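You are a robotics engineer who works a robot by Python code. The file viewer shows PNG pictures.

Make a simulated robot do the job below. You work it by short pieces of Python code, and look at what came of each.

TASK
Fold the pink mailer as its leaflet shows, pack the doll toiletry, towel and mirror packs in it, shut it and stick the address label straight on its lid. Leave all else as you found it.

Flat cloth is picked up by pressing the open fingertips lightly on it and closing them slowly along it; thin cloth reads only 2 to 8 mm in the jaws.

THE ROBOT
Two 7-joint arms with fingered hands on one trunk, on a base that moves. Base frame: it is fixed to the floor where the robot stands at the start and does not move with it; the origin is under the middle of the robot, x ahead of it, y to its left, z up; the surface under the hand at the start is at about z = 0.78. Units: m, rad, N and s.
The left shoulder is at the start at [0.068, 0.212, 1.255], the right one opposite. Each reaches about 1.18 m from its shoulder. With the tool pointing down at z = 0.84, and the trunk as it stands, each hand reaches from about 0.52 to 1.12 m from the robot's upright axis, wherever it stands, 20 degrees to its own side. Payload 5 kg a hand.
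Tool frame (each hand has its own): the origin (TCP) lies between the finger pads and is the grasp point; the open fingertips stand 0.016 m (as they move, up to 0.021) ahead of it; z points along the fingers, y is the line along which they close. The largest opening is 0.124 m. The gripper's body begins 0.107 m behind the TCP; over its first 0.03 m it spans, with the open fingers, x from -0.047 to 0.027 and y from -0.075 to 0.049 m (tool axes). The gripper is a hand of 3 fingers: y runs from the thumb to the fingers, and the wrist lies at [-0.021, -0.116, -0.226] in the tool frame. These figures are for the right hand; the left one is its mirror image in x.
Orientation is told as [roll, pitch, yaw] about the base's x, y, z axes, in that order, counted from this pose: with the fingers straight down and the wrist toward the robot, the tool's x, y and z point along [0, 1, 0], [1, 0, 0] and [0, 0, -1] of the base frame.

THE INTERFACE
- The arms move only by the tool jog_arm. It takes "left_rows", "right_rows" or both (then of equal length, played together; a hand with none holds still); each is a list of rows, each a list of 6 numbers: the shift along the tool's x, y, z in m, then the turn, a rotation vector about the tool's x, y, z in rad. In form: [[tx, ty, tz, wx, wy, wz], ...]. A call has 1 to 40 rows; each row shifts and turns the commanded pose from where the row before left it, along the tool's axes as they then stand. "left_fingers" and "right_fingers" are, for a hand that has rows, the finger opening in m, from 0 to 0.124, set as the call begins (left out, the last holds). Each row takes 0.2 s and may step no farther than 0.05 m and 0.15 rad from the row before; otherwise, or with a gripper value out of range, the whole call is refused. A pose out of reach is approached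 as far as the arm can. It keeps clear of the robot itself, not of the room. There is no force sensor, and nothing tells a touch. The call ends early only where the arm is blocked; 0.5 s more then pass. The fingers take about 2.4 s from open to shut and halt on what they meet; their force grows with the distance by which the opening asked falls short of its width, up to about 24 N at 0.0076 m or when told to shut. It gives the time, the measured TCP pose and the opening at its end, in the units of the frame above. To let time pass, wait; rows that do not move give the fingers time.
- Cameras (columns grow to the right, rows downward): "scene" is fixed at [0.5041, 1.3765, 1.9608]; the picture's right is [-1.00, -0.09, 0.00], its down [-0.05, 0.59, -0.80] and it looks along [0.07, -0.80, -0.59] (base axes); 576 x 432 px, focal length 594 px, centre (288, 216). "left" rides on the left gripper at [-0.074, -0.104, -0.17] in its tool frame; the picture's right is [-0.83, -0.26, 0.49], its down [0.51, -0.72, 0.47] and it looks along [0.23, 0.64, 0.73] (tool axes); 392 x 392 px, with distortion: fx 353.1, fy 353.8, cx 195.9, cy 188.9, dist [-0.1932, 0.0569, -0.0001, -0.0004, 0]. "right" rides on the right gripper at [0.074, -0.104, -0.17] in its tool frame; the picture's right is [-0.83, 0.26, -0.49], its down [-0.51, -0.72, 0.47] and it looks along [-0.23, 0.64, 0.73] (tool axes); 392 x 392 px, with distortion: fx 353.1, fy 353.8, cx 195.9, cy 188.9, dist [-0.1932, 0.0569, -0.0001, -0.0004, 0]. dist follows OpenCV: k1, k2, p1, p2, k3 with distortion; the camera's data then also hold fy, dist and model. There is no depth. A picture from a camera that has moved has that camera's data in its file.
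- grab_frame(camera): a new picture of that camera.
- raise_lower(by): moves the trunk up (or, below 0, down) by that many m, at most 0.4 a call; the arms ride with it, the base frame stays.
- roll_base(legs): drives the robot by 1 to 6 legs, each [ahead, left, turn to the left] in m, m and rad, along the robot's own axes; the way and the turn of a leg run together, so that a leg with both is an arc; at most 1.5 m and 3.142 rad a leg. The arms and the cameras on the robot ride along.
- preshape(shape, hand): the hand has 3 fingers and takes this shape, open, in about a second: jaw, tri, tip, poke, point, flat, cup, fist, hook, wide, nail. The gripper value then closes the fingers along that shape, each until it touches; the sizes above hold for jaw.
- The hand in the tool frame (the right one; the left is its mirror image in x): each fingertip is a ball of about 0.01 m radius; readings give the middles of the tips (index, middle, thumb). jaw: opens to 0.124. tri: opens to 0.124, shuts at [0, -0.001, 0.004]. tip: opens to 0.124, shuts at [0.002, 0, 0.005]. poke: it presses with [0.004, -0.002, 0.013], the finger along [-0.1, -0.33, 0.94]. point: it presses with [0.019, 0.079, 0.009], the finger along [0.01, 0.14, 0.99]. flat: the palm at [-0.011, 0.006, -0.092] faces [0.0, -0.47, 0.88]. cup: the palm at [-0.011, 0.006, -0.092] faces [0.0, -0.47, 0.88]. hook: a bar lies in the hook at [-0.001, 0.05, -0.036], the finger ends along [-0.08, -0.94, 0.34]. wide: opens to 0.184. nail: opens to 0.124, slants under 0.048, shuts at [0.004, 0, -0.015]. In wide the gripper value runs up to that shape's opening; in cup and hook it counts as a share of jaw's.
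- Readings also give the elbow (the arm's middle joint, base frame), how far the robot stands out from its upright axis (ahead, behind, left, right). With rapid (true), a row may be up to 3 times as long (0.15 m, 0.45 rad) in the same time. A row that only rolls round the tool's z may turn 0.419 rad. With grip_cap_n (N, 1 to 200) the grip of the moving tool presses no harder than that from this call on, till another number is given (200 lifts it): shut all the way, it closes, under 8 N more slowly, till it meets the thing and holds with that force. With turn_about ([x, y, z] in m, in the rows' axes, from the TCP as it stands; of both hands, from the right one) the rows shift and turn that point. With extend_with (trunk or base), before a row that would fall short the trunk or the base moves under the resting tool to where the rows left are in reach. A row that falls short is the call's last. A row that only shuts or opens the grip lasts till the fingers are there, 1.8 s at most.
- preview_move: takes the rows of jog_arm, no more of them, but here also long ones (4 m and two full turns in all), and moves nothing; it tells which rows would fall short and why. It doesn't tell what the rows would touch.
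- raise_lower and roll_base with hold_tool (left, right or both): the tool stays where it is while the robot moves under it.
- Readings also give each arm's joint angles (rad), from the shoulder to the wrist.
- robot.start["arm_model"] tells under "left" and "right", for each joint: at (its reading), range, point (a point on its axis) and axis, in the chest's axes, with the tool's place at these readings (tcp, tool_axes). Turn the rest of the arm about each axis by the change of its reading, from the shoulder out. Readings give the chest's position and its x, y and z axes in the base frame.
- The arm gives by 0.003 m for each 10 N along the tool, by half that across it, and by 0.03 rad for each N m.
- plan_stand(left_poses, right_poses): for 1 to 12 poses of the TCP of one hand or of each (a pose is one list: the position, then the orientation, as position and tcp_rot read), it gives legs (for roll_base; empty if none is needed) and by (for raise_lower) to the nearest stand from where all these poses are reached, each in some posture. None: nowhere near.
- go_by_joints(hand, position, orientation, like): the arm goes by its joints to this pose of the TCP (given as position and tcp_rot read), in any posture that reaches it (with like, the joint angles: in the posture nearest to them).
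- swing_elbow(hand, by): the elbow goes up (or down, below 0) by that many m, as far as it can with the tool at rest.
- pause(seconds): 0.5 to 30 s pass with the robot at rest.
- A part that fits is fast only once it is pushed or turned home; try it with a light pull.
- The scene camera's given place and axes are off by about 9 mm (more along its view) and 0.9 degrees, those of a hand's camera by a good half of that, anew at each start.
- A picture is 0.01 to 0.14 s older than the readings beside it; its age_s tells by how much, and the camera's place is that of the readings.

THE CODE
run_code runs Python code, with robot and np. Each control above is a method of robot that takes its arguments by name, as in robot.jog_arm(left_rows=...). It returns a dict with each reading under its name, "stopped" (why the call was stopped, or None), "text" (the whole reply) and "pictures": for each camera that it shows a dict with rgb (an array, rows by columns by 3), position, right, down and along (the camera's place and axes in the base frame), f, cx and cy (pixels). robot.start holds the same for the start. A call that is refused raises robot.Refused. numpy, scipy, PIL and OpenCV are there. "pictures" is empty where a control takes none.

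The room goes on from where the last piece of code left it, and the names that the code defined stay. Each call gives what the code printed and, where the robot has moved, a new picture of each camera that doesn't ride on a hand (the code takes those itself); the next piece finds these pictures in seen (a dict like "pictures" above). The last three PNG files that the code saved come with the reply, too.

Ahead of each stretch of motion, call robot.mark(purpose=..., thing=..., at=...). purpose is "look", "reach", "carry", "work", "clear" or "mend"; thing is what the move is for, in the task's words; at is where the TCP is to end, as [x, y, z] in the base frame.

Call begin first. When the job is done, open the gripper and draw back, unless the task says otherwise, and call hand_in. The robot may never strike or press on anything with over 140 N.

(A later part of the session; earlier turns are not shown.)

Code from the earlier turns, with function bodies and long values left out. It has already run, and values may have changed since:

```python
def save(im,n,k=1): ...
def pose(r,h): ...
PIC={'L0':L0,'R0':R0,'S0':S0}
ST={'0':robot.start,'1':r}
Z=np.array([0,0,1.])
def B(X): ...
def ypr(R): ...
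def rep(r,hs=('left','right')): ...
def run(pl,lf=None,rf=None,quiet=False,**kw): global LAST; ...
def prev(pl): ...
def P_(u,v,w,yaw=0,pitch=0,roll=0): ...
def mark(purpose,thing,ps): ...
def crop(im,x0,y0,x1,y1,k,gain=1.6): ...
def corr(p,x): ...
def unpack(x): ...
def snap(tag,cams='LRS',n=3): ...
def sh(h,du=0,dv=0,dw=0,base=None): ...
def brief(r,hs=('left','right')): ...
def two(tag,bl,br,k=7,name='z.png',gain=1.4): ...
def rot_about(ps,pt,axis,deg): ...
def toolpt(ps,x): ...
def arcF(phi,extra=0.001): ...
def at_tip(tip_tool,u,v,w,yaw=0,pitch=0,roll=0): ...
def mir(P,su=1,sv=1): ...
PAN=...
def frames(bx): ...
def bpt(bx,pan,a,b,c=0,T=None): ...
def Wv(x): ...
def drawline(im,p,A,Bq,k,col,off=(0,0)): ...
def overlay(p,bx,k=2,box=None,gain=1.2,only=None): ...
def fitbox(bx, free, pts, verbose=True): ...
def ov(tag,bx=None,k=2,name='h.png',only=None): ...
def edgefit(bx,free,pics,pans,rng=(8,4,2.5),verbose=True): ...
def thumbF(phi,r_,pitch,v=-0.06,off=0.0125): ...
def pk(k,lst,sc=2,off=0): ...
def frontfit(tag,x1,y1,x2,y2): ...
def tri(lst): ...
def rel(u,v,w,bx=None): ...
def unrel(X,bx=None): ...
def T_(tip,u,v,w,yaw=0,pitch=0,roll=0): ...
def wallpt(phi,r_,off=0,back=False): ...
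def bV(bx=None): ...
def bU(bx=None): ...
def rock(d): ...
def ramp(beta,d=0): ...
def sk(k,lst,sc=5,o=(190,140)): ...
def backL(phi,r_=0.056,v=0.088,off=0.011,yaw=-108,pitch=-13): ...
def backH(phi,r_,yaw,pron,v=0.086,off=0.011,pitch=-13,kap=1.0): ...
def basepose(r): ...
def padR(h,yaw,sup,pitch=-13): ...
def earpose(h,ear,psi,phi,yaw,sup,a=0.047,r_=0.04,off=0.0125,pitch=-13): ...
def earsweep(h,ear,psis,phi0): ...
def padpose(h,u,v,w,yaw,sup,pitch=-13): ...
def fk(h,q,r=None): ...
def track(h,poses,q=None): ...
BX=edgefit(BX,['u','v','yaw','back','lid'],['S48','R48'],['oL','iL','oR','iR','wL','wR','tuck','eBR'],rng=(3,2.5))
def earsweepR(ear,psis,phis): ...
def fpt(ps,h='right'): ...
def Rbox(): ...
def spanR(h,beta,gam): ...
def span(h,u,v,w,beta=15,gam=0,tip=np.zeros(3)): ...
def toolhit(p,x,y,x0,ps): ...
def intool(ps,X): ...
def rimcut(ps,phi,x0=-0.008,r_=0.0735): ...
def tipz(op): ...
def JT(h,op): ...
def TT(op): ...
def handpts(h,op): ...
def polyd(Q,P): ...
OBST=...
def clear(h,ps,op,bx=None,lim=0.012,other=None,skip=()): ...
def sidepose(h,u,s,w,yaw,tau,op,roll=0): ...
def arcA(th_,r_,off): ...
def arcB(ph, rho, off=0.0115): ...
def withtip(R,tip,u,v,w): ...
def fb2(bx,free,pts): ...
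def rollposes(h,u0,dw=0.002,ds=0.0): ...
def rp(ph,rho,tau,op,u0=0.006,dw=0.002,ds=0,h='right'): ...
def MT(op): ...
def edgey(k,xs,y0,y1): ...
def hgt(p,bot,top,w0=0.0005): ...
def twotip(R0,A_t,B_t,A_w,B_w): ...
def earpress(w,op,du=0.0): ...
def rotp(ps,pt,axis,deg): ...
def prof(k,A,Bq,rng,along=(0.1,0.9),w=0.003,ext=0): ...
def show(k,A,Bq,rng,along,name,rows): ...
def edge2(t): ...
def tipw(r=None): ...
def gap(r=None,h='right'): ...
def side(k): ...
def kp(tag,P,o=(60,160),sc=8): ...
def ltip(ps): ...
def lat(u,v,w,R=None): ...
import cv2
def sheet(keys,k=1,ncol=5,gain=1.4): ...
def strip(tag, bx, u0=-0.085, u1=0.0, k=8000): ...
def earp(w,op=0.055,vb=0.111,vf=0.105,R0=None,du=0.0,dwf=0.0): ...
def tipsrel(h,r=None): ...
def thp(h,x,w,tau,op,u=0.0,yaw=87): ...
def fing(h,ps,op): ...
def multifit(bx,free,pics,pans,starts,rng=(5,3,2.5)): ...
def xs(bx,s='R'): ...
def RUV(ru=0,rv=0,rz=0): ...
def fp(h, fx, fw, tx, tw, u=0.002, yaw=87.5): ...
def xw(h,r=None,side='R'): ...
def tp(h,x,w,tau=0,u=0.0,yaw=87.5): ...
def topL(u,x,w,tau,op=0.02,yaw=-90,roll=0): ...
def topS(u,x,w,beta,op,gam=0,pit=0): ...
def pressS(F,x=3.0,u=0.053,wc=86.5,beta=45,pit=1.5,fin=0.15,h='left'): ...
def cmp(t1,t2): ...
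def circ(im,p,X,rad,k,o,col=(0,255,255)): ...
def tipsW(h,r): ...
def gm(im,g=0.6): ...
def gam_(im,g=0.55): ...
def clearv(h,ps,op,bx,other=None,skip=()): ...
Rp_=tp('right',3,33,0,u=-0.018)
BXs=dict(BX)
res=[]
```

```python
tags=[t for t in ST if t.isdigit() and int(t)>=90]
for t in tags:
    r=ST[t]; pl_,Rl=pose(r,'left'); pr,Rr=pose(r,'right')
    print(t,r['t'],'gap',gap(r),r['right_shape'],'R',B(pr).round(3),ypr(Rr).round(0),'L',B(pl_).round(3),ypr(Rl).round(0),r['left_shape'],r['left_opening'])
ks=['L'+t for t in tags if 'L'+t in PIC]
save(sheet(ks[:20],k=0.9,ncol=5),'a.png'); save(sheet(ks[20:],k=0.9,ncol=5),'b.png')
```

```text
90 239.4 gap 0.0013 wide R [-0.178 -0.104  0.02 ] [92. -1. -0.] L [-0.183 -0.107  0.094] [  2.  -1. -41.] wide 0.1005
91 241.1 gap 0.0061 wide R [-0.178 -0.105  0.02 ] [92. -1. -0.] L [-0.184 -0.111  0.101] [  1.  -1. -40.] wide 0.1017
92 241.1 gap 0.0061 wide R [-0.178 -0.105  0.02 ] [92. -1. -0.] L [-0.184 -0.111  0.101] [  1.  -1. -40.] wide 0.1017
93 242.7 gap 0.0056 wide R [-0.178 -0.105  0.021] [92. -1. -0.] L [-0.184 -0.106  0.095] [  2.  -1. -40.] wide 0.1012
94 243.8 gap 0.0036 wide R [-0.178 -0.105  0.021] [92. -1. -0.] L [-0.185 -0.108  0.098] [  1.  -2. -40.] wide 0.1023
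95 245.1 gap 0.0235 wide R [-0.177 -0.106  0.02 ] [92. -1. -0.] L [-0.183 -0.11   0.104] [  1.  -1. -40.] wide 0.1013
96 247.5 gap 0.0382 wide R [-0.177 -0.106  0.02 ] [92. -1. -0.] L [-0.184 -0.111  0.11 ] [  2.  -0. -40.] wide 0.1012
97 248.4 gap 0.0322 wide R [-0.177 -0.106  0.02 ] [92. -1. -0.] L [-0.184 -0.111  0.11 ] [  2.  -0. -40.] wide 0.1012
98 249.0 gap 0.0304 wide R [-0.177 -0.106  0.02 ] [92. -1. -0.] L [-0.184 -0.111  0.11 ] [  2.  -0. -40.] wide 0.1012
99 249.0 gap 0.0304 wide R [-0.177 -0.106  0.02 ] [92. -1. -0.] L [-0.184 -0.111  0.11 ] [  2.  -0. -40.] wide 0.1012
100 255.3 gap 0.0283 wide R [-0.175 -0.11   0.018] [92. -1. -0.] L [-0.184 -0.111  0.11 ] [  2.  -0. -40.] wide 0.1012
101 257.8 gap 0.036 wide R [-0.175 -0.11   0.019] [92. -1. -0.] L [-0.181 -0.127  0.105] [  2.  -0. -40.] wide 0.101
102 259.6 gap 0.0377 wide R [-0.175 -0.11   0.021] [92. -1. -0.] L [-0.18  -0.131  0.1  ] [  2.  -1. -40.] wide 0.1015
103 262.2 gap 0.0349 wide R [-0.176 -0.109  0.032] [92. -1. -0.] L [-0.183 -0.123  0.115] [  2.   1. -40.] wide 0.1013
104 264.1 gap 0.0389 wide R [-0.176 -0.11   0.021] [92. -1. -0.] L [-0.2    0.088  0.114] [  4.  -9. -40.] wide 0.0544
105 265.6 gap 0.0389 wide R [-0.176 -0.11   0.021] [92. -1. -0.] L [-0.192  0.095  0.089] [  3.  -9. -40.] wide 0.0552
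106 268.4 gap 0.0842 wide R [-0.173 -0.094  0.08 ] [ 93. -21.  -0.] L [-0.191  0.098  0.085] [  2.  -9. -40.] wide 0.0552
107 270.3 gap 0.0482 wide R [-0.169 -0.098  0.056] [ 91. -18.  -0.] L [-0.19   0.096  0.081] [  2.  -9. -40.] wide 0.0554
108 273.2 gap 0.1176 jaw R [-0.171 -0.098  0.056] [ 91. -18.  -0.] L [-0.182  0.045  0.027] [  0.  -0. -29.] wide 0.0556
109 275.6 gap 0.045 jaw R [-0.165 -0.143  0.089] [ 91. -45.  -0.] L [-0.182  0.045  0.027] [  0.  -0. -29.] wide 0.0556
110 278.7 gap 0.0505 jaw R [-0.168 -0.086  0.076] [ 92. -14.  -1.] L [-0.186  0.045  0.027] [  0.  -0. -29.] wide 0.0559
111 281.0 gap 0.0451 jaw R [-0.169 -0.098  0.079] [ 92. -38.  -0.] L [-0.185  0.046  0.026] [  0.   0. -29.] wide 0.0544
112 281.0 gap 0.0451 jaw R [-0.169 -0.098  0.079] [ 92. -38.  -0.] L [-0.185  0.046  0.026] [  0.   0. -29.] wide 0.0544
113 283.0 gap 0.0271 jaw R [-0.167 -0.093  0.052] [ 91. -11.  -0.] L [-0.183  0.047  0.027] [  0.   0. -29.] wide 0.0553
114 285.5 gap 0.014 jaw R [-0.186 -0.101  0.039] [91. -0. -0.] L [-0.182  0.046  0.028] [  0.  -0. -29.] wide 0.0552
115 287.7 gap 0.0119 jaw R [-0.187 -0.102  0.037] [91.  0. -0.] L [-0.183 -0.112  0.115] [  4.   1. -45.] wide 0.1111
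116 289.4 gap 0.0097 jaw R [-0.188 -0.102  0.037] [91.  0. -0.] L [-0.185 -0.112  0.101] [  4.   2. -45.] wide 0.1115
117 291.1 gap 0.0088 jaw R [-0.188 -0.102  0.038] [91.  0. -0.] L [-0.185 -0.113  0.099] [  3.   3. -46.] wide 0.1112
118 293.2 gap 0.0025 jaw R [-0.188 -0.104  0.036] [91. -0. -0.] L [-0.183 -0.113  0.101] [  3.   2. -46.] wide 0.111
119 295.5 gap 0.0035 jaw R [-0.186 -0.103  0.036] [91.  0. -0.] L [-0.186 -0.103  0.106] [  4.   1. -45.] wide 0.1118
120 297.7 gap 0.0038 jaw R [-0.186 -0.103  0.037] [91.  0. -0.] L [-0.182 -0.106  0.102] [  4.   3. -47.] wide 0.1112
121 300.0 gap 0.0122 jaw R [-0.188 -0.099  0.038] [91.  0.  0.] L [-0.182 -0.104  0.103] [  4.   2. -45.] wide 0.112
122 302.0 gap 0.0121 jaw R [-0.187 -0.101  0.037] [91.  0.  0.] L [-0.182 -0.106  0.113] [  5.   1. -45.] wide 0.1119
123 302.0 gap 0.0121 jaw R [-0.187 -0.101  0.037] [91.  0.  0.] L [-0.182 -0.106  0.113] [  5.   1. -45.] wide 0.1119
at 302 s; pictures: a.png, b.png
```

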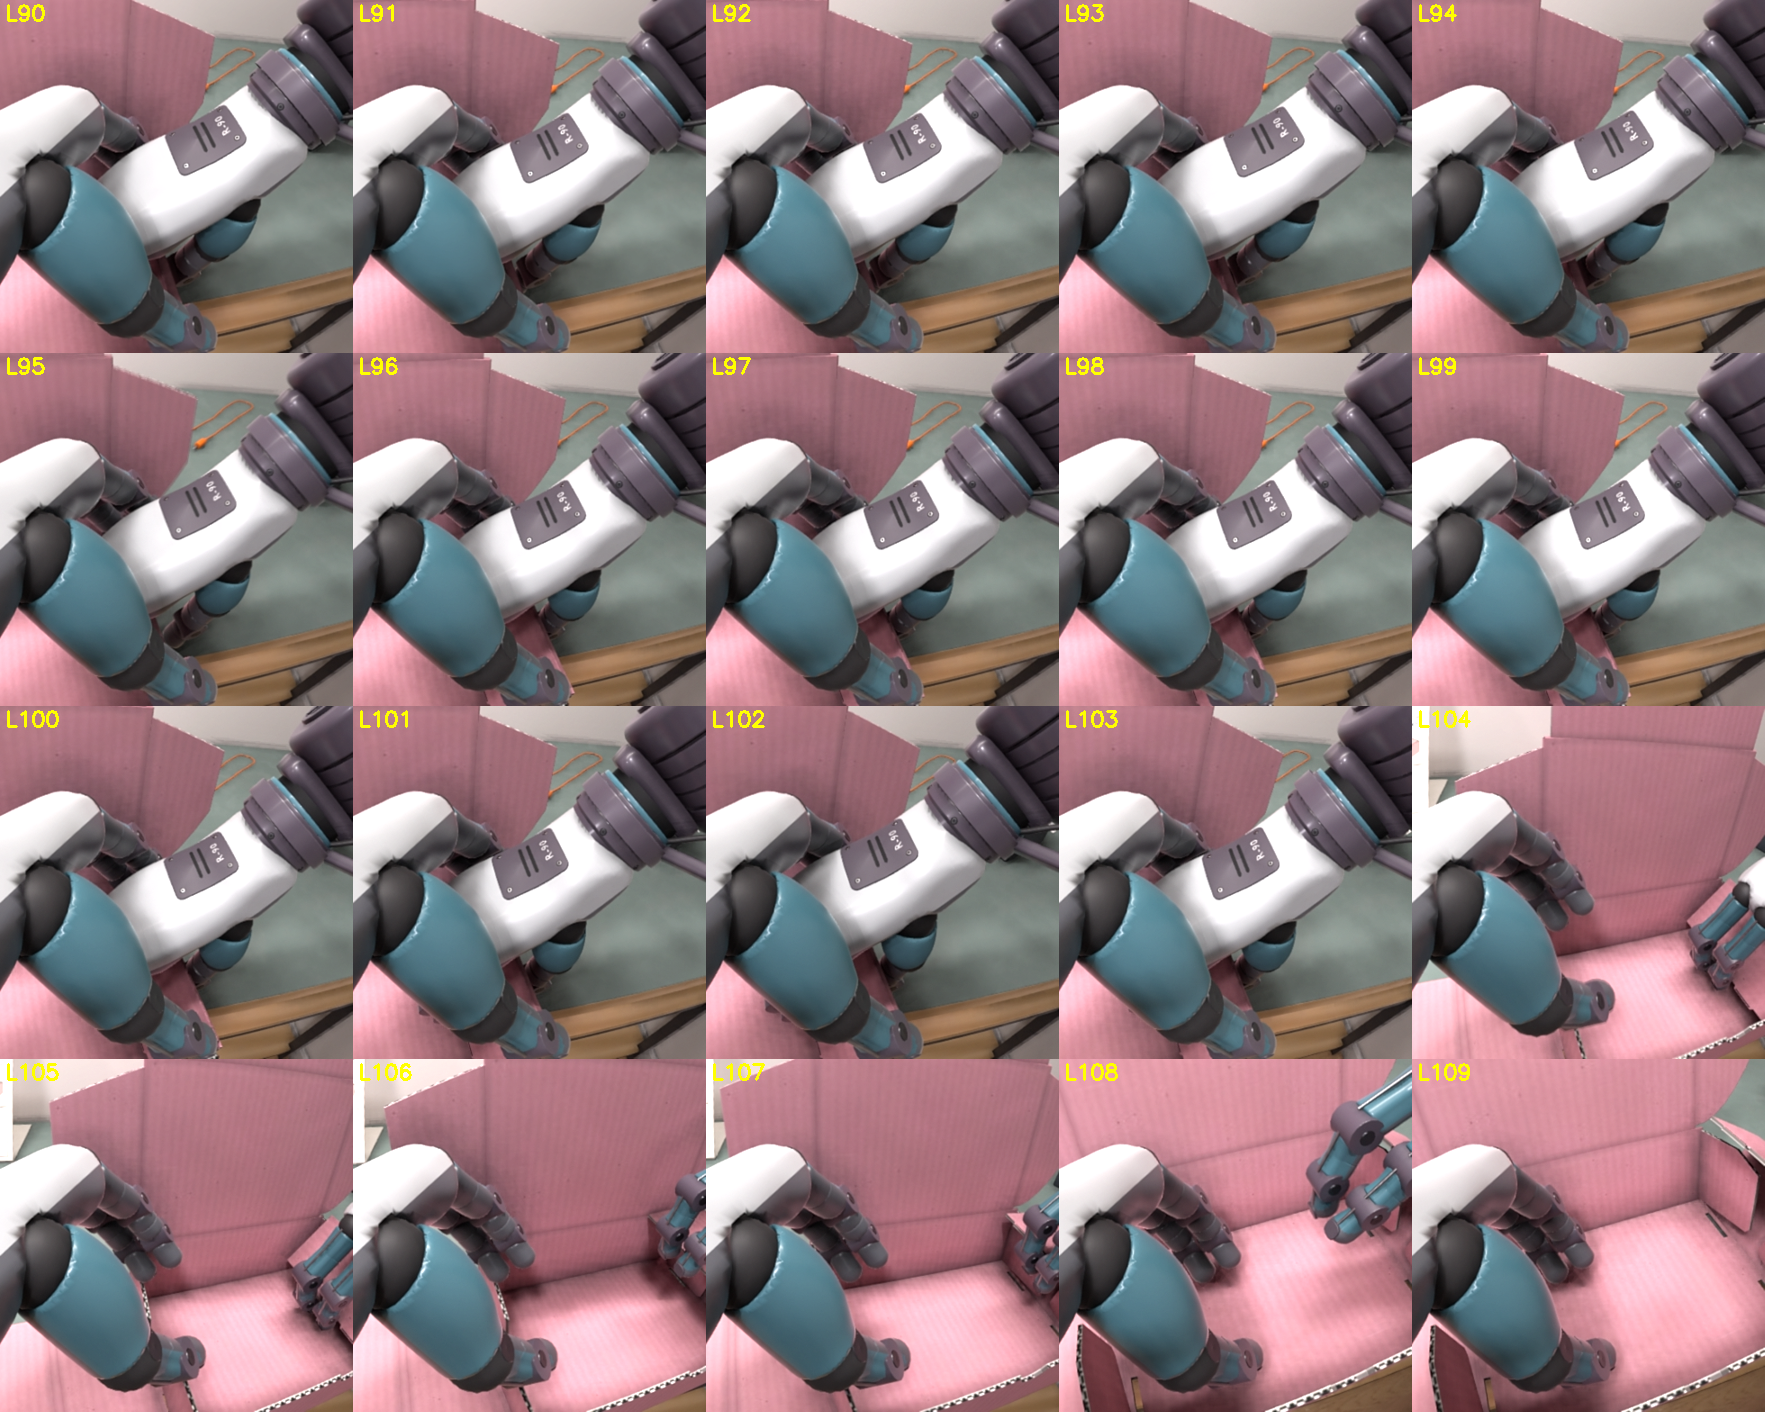

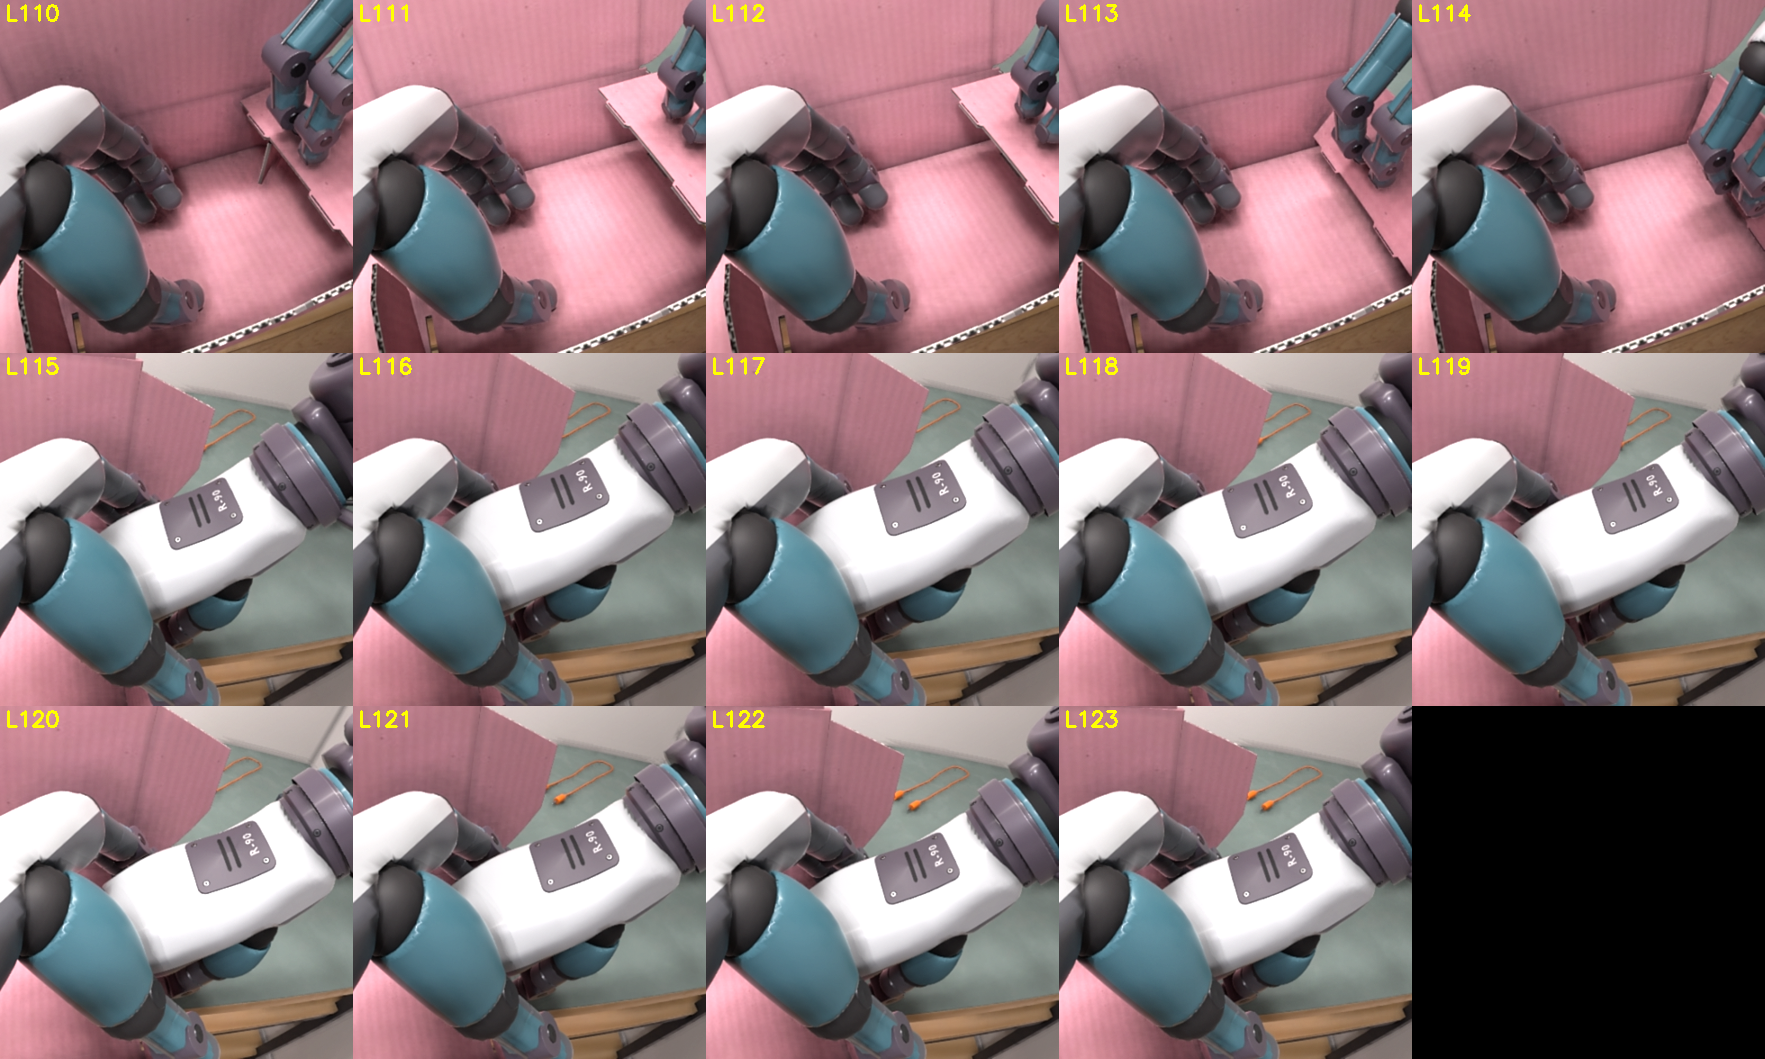

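```python
tags=[t for t in ST if t.isdigit() and 70<=int(t)<90]
for t in tags:
    r=ST[t]; pl_,Rl=pose(r,'left'); pr,Rr=pose(r,'right')
    print(t,r['t'],'gap',gap(r),r['right_shape'],'R',B(pr).round(3),ypr(Rr).round(0),'L',B(pl_).round(3),ypr(Rl).round(0),r['left_shape'],r['left_opening'])
ks=['L'+t for t in tags if 'L'+t in PIC]
save(sheet(ks[:20],k=0.9,ncol=5),'a.png')
```

```text
70 204.6 gap 0.0419 wide R [-0.18  -0.093  0.046] [89. -9. -0.] L [-0.175  0.102  0.033] [ -9.  -0. -75.] wide 0.1666
71 205.8 gap 0.0217 wide R [-0.178 -0.097  0.044] [89. -6. -0.] L [-0.174  0.102  0.031] [-10.  -0. -75.] wide 0.1656
72 208.6 gap 0.0068 wide R [-0.177 -0.102  0.041] [90. -1. -0.] L [-0.175  0.102  0.033] [-10.  -0. -75.] wide 0.1625
73 209.5 gap 0.0036 wide R [-0.176 -0.104  0.038] [90. -1. -0.] L [-0.175  0.102  0.033] [-10.  -0. -75.] wide 0.1625
74 209.5 gap 0.0036 wide R [-0.176 -0.104  0.038] [90. -1. -0.] L [-0.175  0.102  0.033] [-10.  -0. -75.] wide 0.1625
75 211.3 gap 0.0142 wide R [-0.174 -0.102  0.022] [90. -1.  0.] L [-0.172  0.102  0.033] [-10.   0. -75.] wide 0.1619
76 212.3 gap 0.0093 wide R [-0.176 -0.103  0.023] [90. -1. -0.] L [-0.172  0.103  0.033] [-10.  -0. -75.] wide 0.1572
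77 212.3 gap 0.0093 wide R [-0.176 -0.103  0.023] [90. -1. -0.] L [-0.172  0.103  0.033] [-10.  -0. -75.] wide 0.1572
78 218.0 gap 0.0043 wide R [-0.176 -0.102  0.022] [90. -1.  0.] L [-0.177 -0.113  0.114] [ -0.  -0. -40.] wide 0.0954
79 219.1 gap 0.0043 wide R [-0.176 -0.102  0.022] [90. -1. -0.] L [-0.179 -0.11   0.099] [ -0.  -1. -40.] wide 0.0955
80 220.3 gap 0.0038 wide R [-0.177 -0.102  0.022] [90. -1. -0.] L [-0.179 -0.108  0.097] [ -1.  -2. -40.] wide 0.0956
81 222.4 gap 0.0163 wide R [-0.177 -0.101  0.023] [90. -1. -0.] L [-0.18  -0.11   0.098] [ -1.  -2. -40.] wide 0.0955
82 224.7 gap 0.0163 wide R [-0.175 -0.102  0.022] [90. -1. -0.] L [-0.197  0.114  0.113] [ -1.   0. -41.] wide 0.0961
83 226.0 gap 0.0163 wide R [-0.175 -0.102  0.022] [90. -1. -0.] L [-0.188  0.114  0.101] [ -1.  -8. -41.] wide 0.0632
84 228.0 gap 0.0165 wide R [-0.176 -0.103  0.023] [90. -1. -0.] L [-0.186  0.113  0.084] [ -2. -10. -40.] wide 0.0443
85 229.9 gap 0.0061 wide R [-0.177 -0.107  0.022] [92. -1. -0.] L [-0.184  0.113  0.09 ] [ -2. -10. -41.] wide 0.0501
86 234.0 gap 0.0042 wide R [-0.177 -0.106  0.021] [92. -1. -0.] L [-0.184 -0.115  0.113] [  2.  -0. -40.] wide 0.1017
87 235.3 gap 0.0042 wide R [-0.177 -0.106  0.021] [92. -1. -0.] L [-0.185 -0.11   0.096] [  2.  -2. -40.] wide 0.1011
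88 236.5 gap 0.0042 wide R [-0.177 -0.106  0.021] [92. -1. -0.] L [-0.185 -0.111  0.096] [  1.  -1. -40.] wide 0.1018
89 238.2 gap 0.0027 wide R [-0.178 -0.104  0.02 ] [92. -1. -0.] L [-0.184 -0.112  0.1  ] [  1.  -2. -40.] wide 0.1019
at 302 s; pictures: a.png
```

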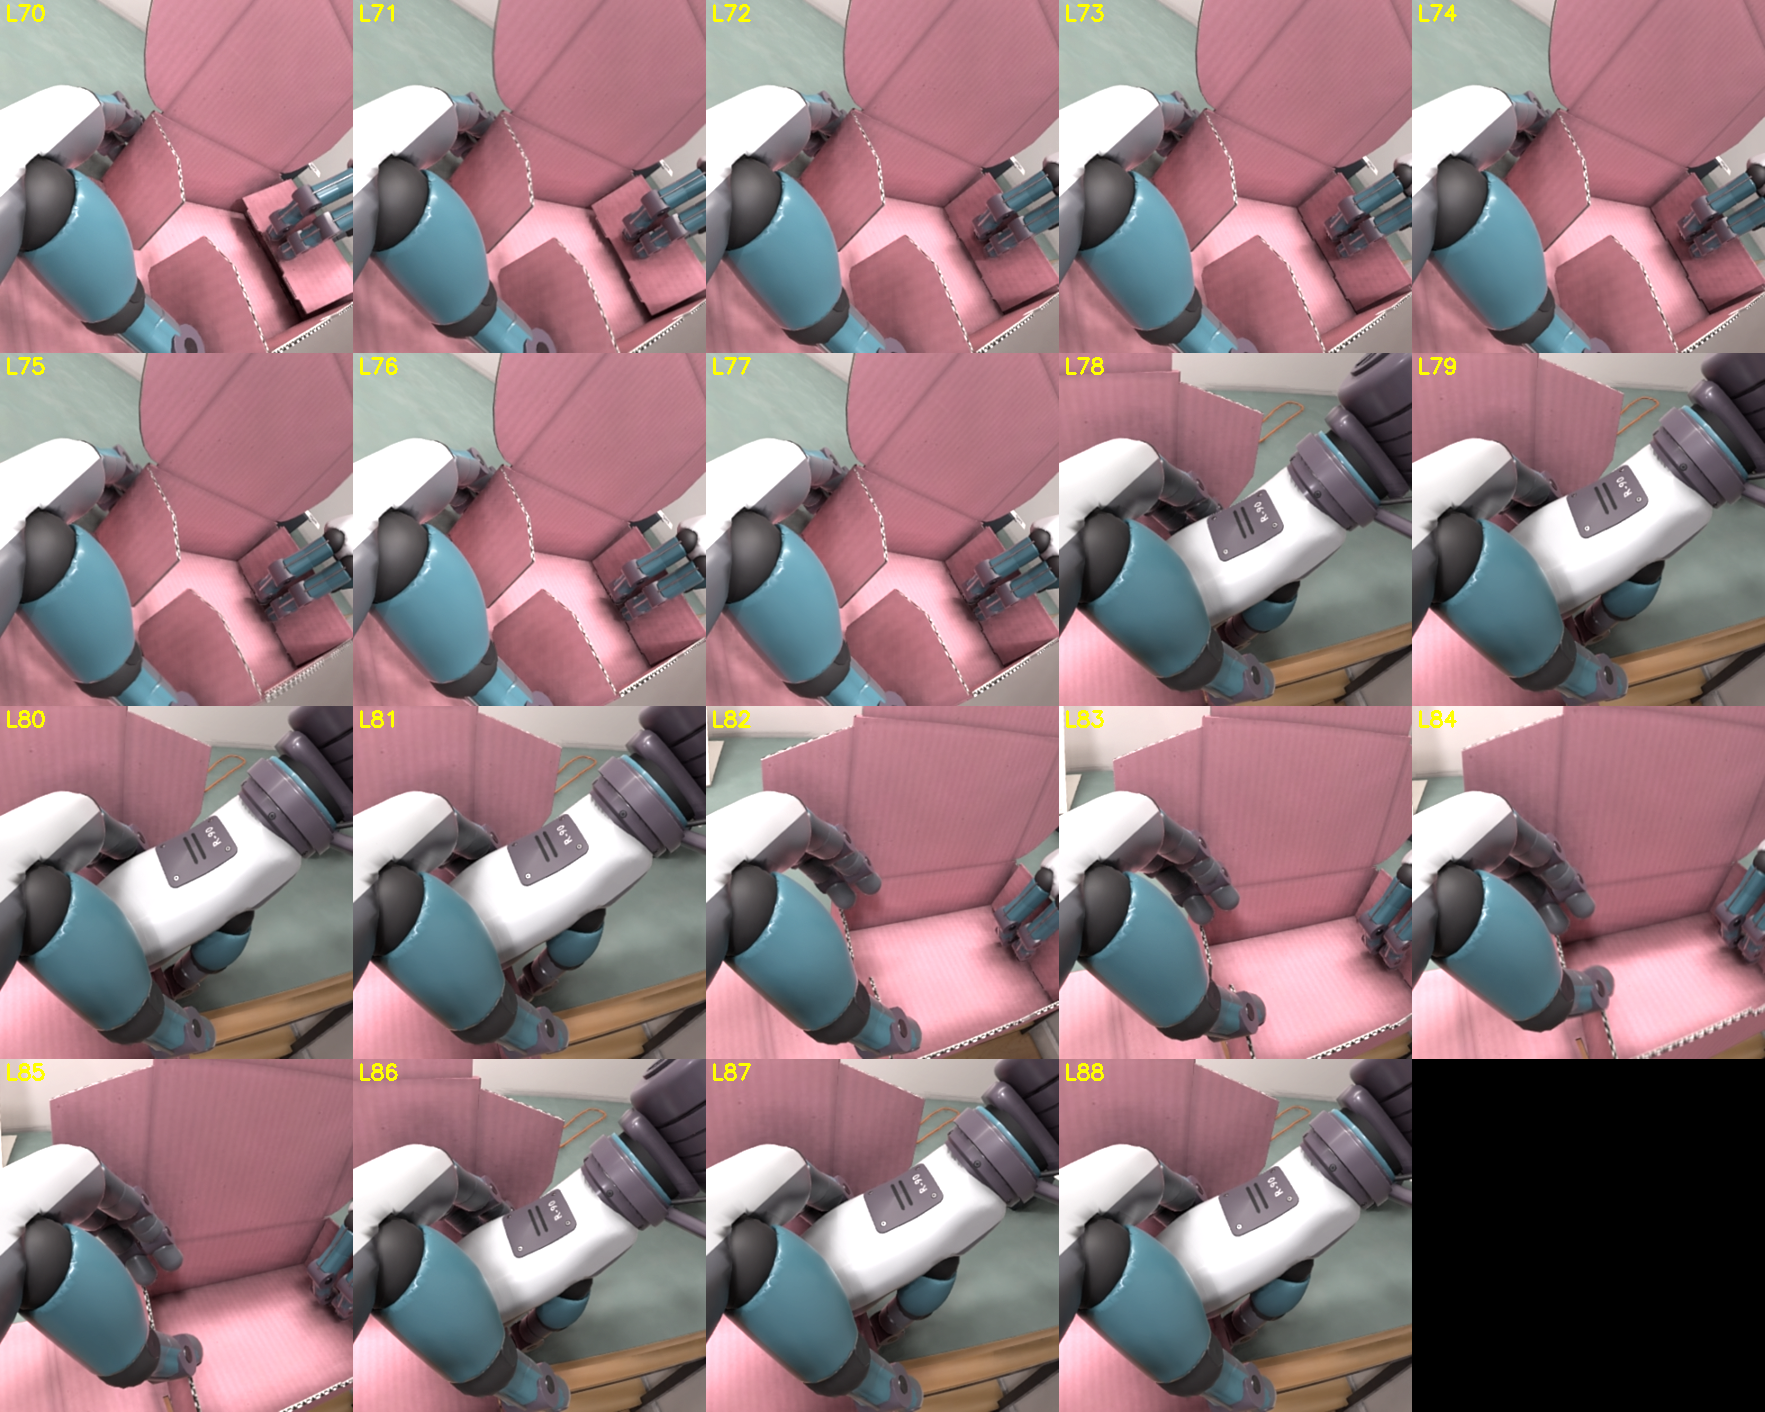

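```python
ims=[]
for t in ['72','74','75','77']:
    im=gm(PIC['L'+t]['rgb'],0.6)[215:365,255:375]
    ims.append(cv2.resize(im,None,fx=4,fy=4,interpolation=cv2.INTER_CUBIC))
save(np.hstack(ims),'a.png')
ims=[]
for t in ['111','113','114']:
    im=gm(PIC['L'+t]['rgb'],0.6)[70:320,260:392]
    ims.append(cv2.resize(im,None,fx=4,fy=4,interpolation=cv2.INTER_CUBIC))
save(np.hstack(ims),'b.png')
```

```text
at 302 s; pictures: a.png, b.png
```

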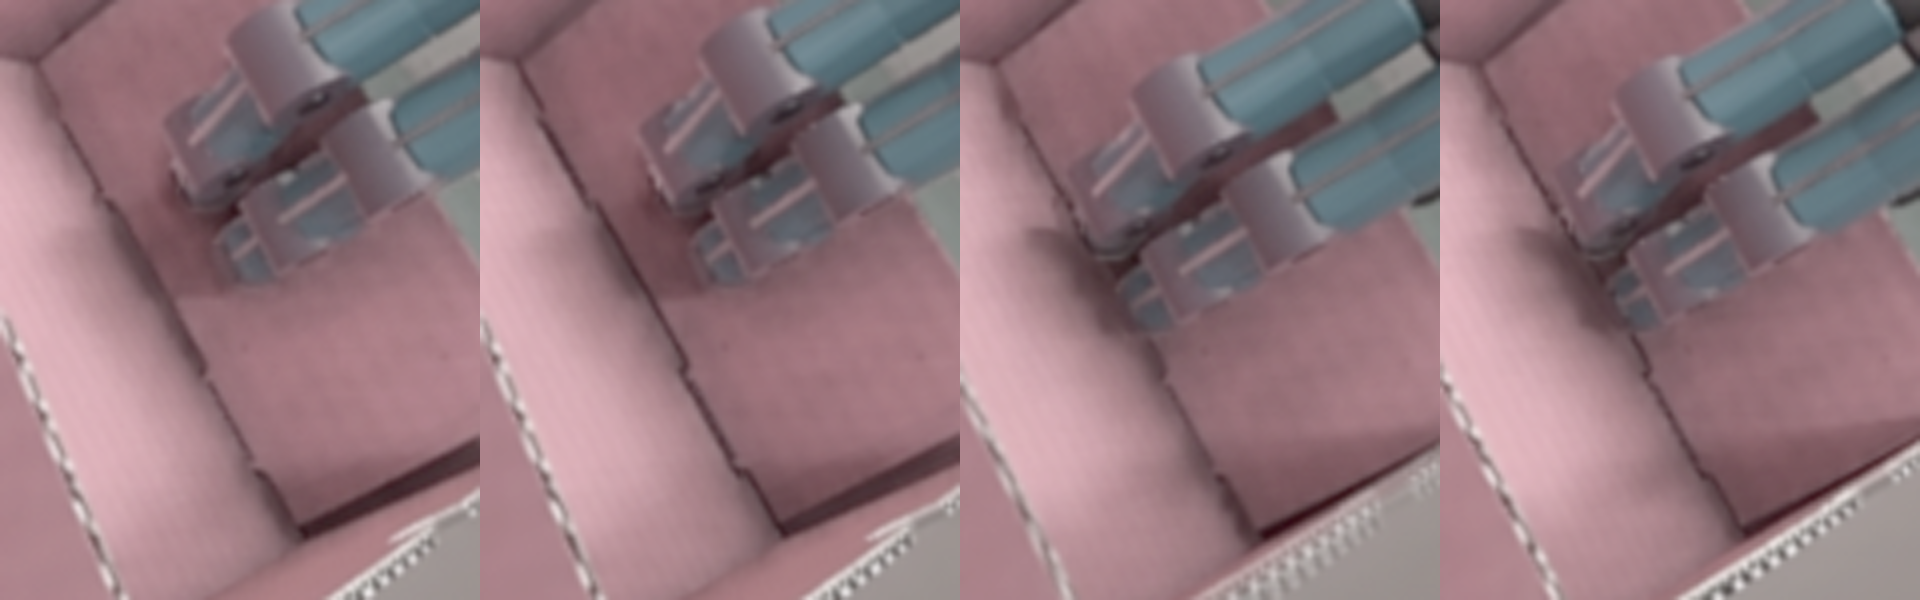

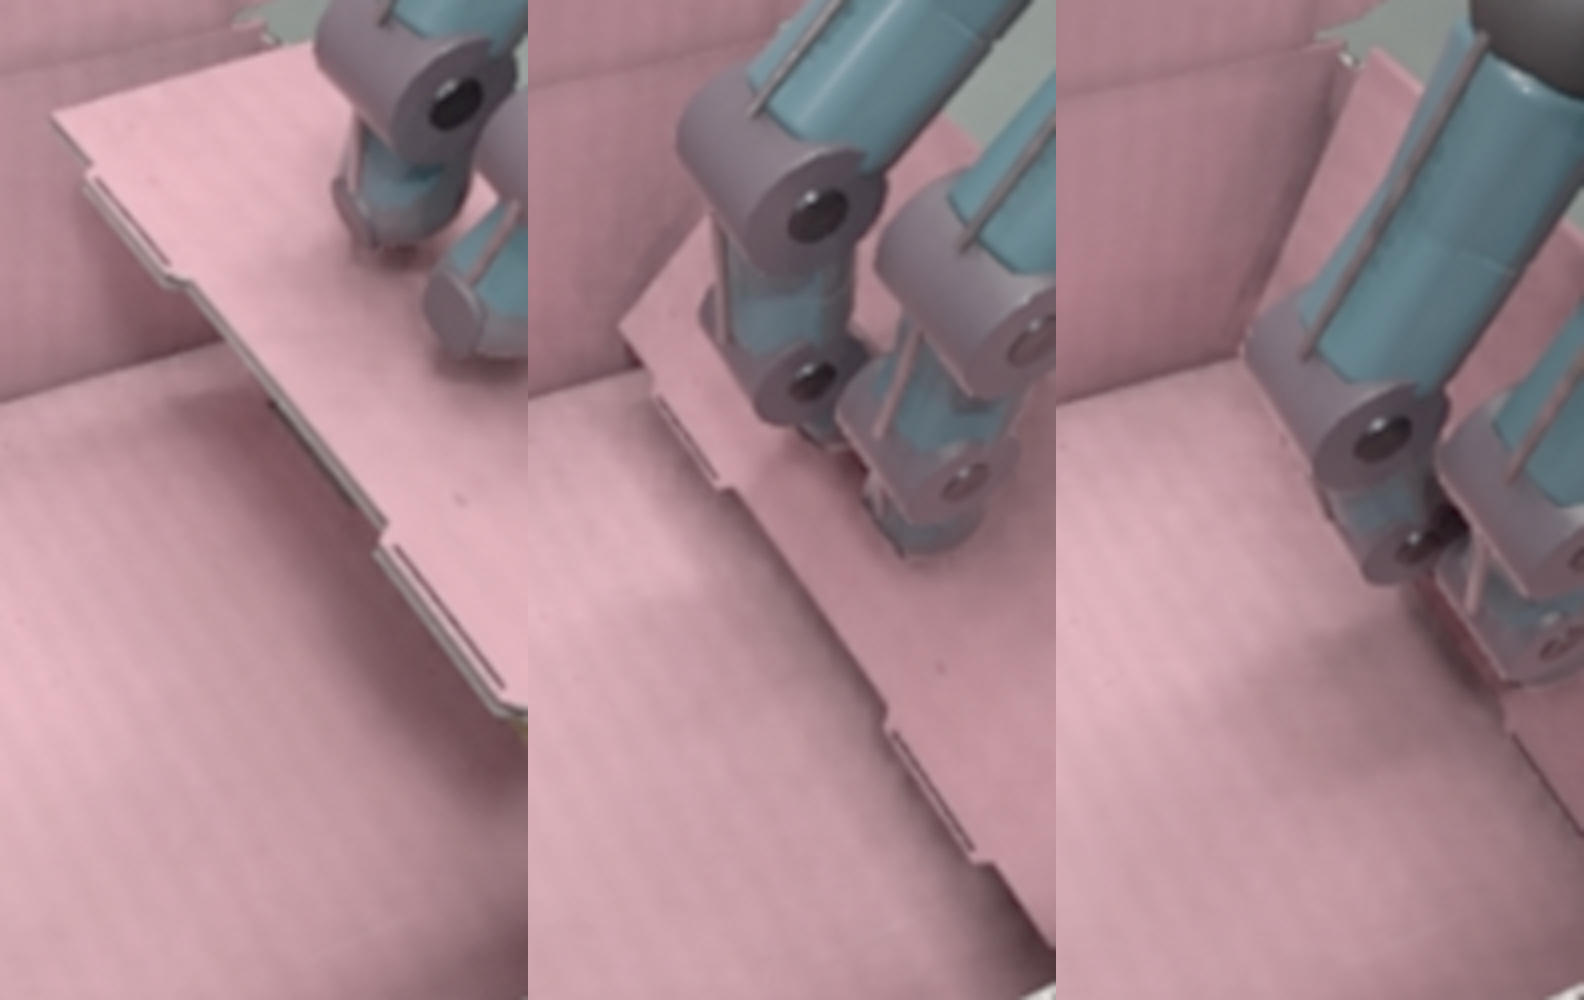

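```python
def relpinch(t):
    r=ST[t]; pr,Rr=pose(r,'right'); pl_,Rl=pose(r,'left')
    TR=np.array(r['right_fingertips']); TL=(pl_+np.array(r['left_fingertips'])@Rl.T-pr)@Rr
    WL=B(pl_+np.array(r['left_fingertips'])@Rl.T)[:,2]
    # x measured from the thumb's pad (outer face at x=-1.3), along the hand's y
    x=(TL[:,1]-TR[2,1]-0.0095-0.0013)*1000
    return 'gapI %.1f gapM %.1f'%((TR[0,1]-TR[2,1]-0.02)*1000,(TR[1,1]-TR[2,1]-0.02)*1000),' mid u %.0f x %.1f w %.1f'%(-TL[1,0]*1000,x[1],WL[1]*1000),' thumb u %.0f x %.1f w %.1f'%(-TL[2,0]*1000,x[2],WL[2]*1000)
for t in ['78','79','80','81','86','87','88','89','90','91','93','94','95','115','116','117','118','119','120','121','122']: print(t,*relpinch(t))
def tile(tags,cam,box,k,ncol,g=0.6):
    ims=[]
    for t in tags:
        im=gm(PIC[cam+t]['rgb'],g)[box[1]:box[3],box[0]:box[2]]; im=np.ascontiguousarray(cv2.resize(im,None,fx=k,fy=k,interpolation=cv2.INTER_CUBIC)); cv2.putText(im,cam+t,(5,20),0,0.7,(255,255,0),2); ims.append(im)
    while len(ims)%ncol: ims.append(np.zeros_like(ims[0]))
    return np.vstack([np.hstack(ims[i:i+ncol]) for i in range(0,len(ims),ncol)])
save(tile(['78','79','80','81','86','87','88','89','90','91','93','94'],'R',(90,130,220,260),3.5,4),'a.png')
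save(tile(['115','116','117','118','119','120','121','122'],'R',(90,150,220,280),3.5,4),'b.png')
```

```text
78 gapI 5.3 gapM 5.7  mid u 56 x 1.8 w 99.7  thumb u -58 x -8.8 w 110.4
79 gapI 5.3 gapM 5.7  mid u 54 x 3.5 w 87.4  thumb u -60 x -6.4 w 94.8
80 gapI 4.8 gapM 4.2  mid u 56 x 3.2 w 86.6  thumb u -59 x -5.0 w 91.9
81 gapI 17.3 gapM 18.2  mid u 55 x 9.7 w 86.4  thumb u -60 x -0.5 w 92.5
86 gapI 5.2 gapM 6.0  mid u 54 x 3.8 w 99.0  thumb u -69 x -8.8 w 109.2
87 gapI 5.2 gapM 5.8  mid u 53 x 5.2 w 87.7  thumb u -70 x -4.5 w 90.4
88 gapI 5.2 gapM 5.8  mid u 54 x 2.5 w 85.2  thumb u -69 x -4.3 w 91.2
89 gapI 3.7 gapM 3.9  mid u 54 x 3.5 w 86.0  thumb u -68 x -8.6 w 95.3
90 gapI 2.3 gapM 4.8  mid u 55 x 4.0 w 85.9  thumb u -67 x -3.2 w 89.3
91 gapI 7.1 gapM 9.0  mid u 56 x 6.8 w 87.2  thumb u -68 x -4.6 w 96.0
93 gapI 6.6 gapM 9.5  mid u 55 x 9.5 w 84.5  thumb u -68 x 0.6 w 90.0
94 gapI 4.6 gapM 6.6  mid u 55 x 6.9 w 87.1  thumb u -68 x -3.4 w 92.7
95 gapI 24.5 gapM 24.9  mid u 54 x 21.1 w 86.0  thumb u -68 x 5.7 w 99.0
115 gapI 12.9 gapM 16.1  mid u 68 x 7.2 w 99.2  thumb u -63 x -8.3 w 115.1
116 gapI 10.7 gapM 11.8  mid u 69 x 3.0 w 87.2  thumb u -63 x -10.8 w 101.8
117 gapI 9.8 gapM 12.8  mid u 68 x 1.6 w 84.5  thumb u -63 x -11.3 w 101.4
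118 gapI 3.5 gapM 5.1  mid u 68 x 0.9 w 81.9  thumb u -62 x -13.5 w 100.8
119 gapI 4.5 gapM 7.4  mid u 67 x 11.2 w 90.7  thumb u -65 x -2.7 w 105.3
120 gapI 4.8 gapM 7.3  mid u 68 x 6.4 w 87.9  thumb u -62 x -6.1 w 104.0
121 gapI 13.2 gapM 15.0  mid u 71 x 16.9 w 83.5  thumb u -60 x -3.0 w 103.2
122 gapI 13.1 gapM 14.0  mid u 70 x 13.1 w 96.5  thumb u -61 x -5.8 w 112.0
at 302 s; pictures: a.png, b.png
```

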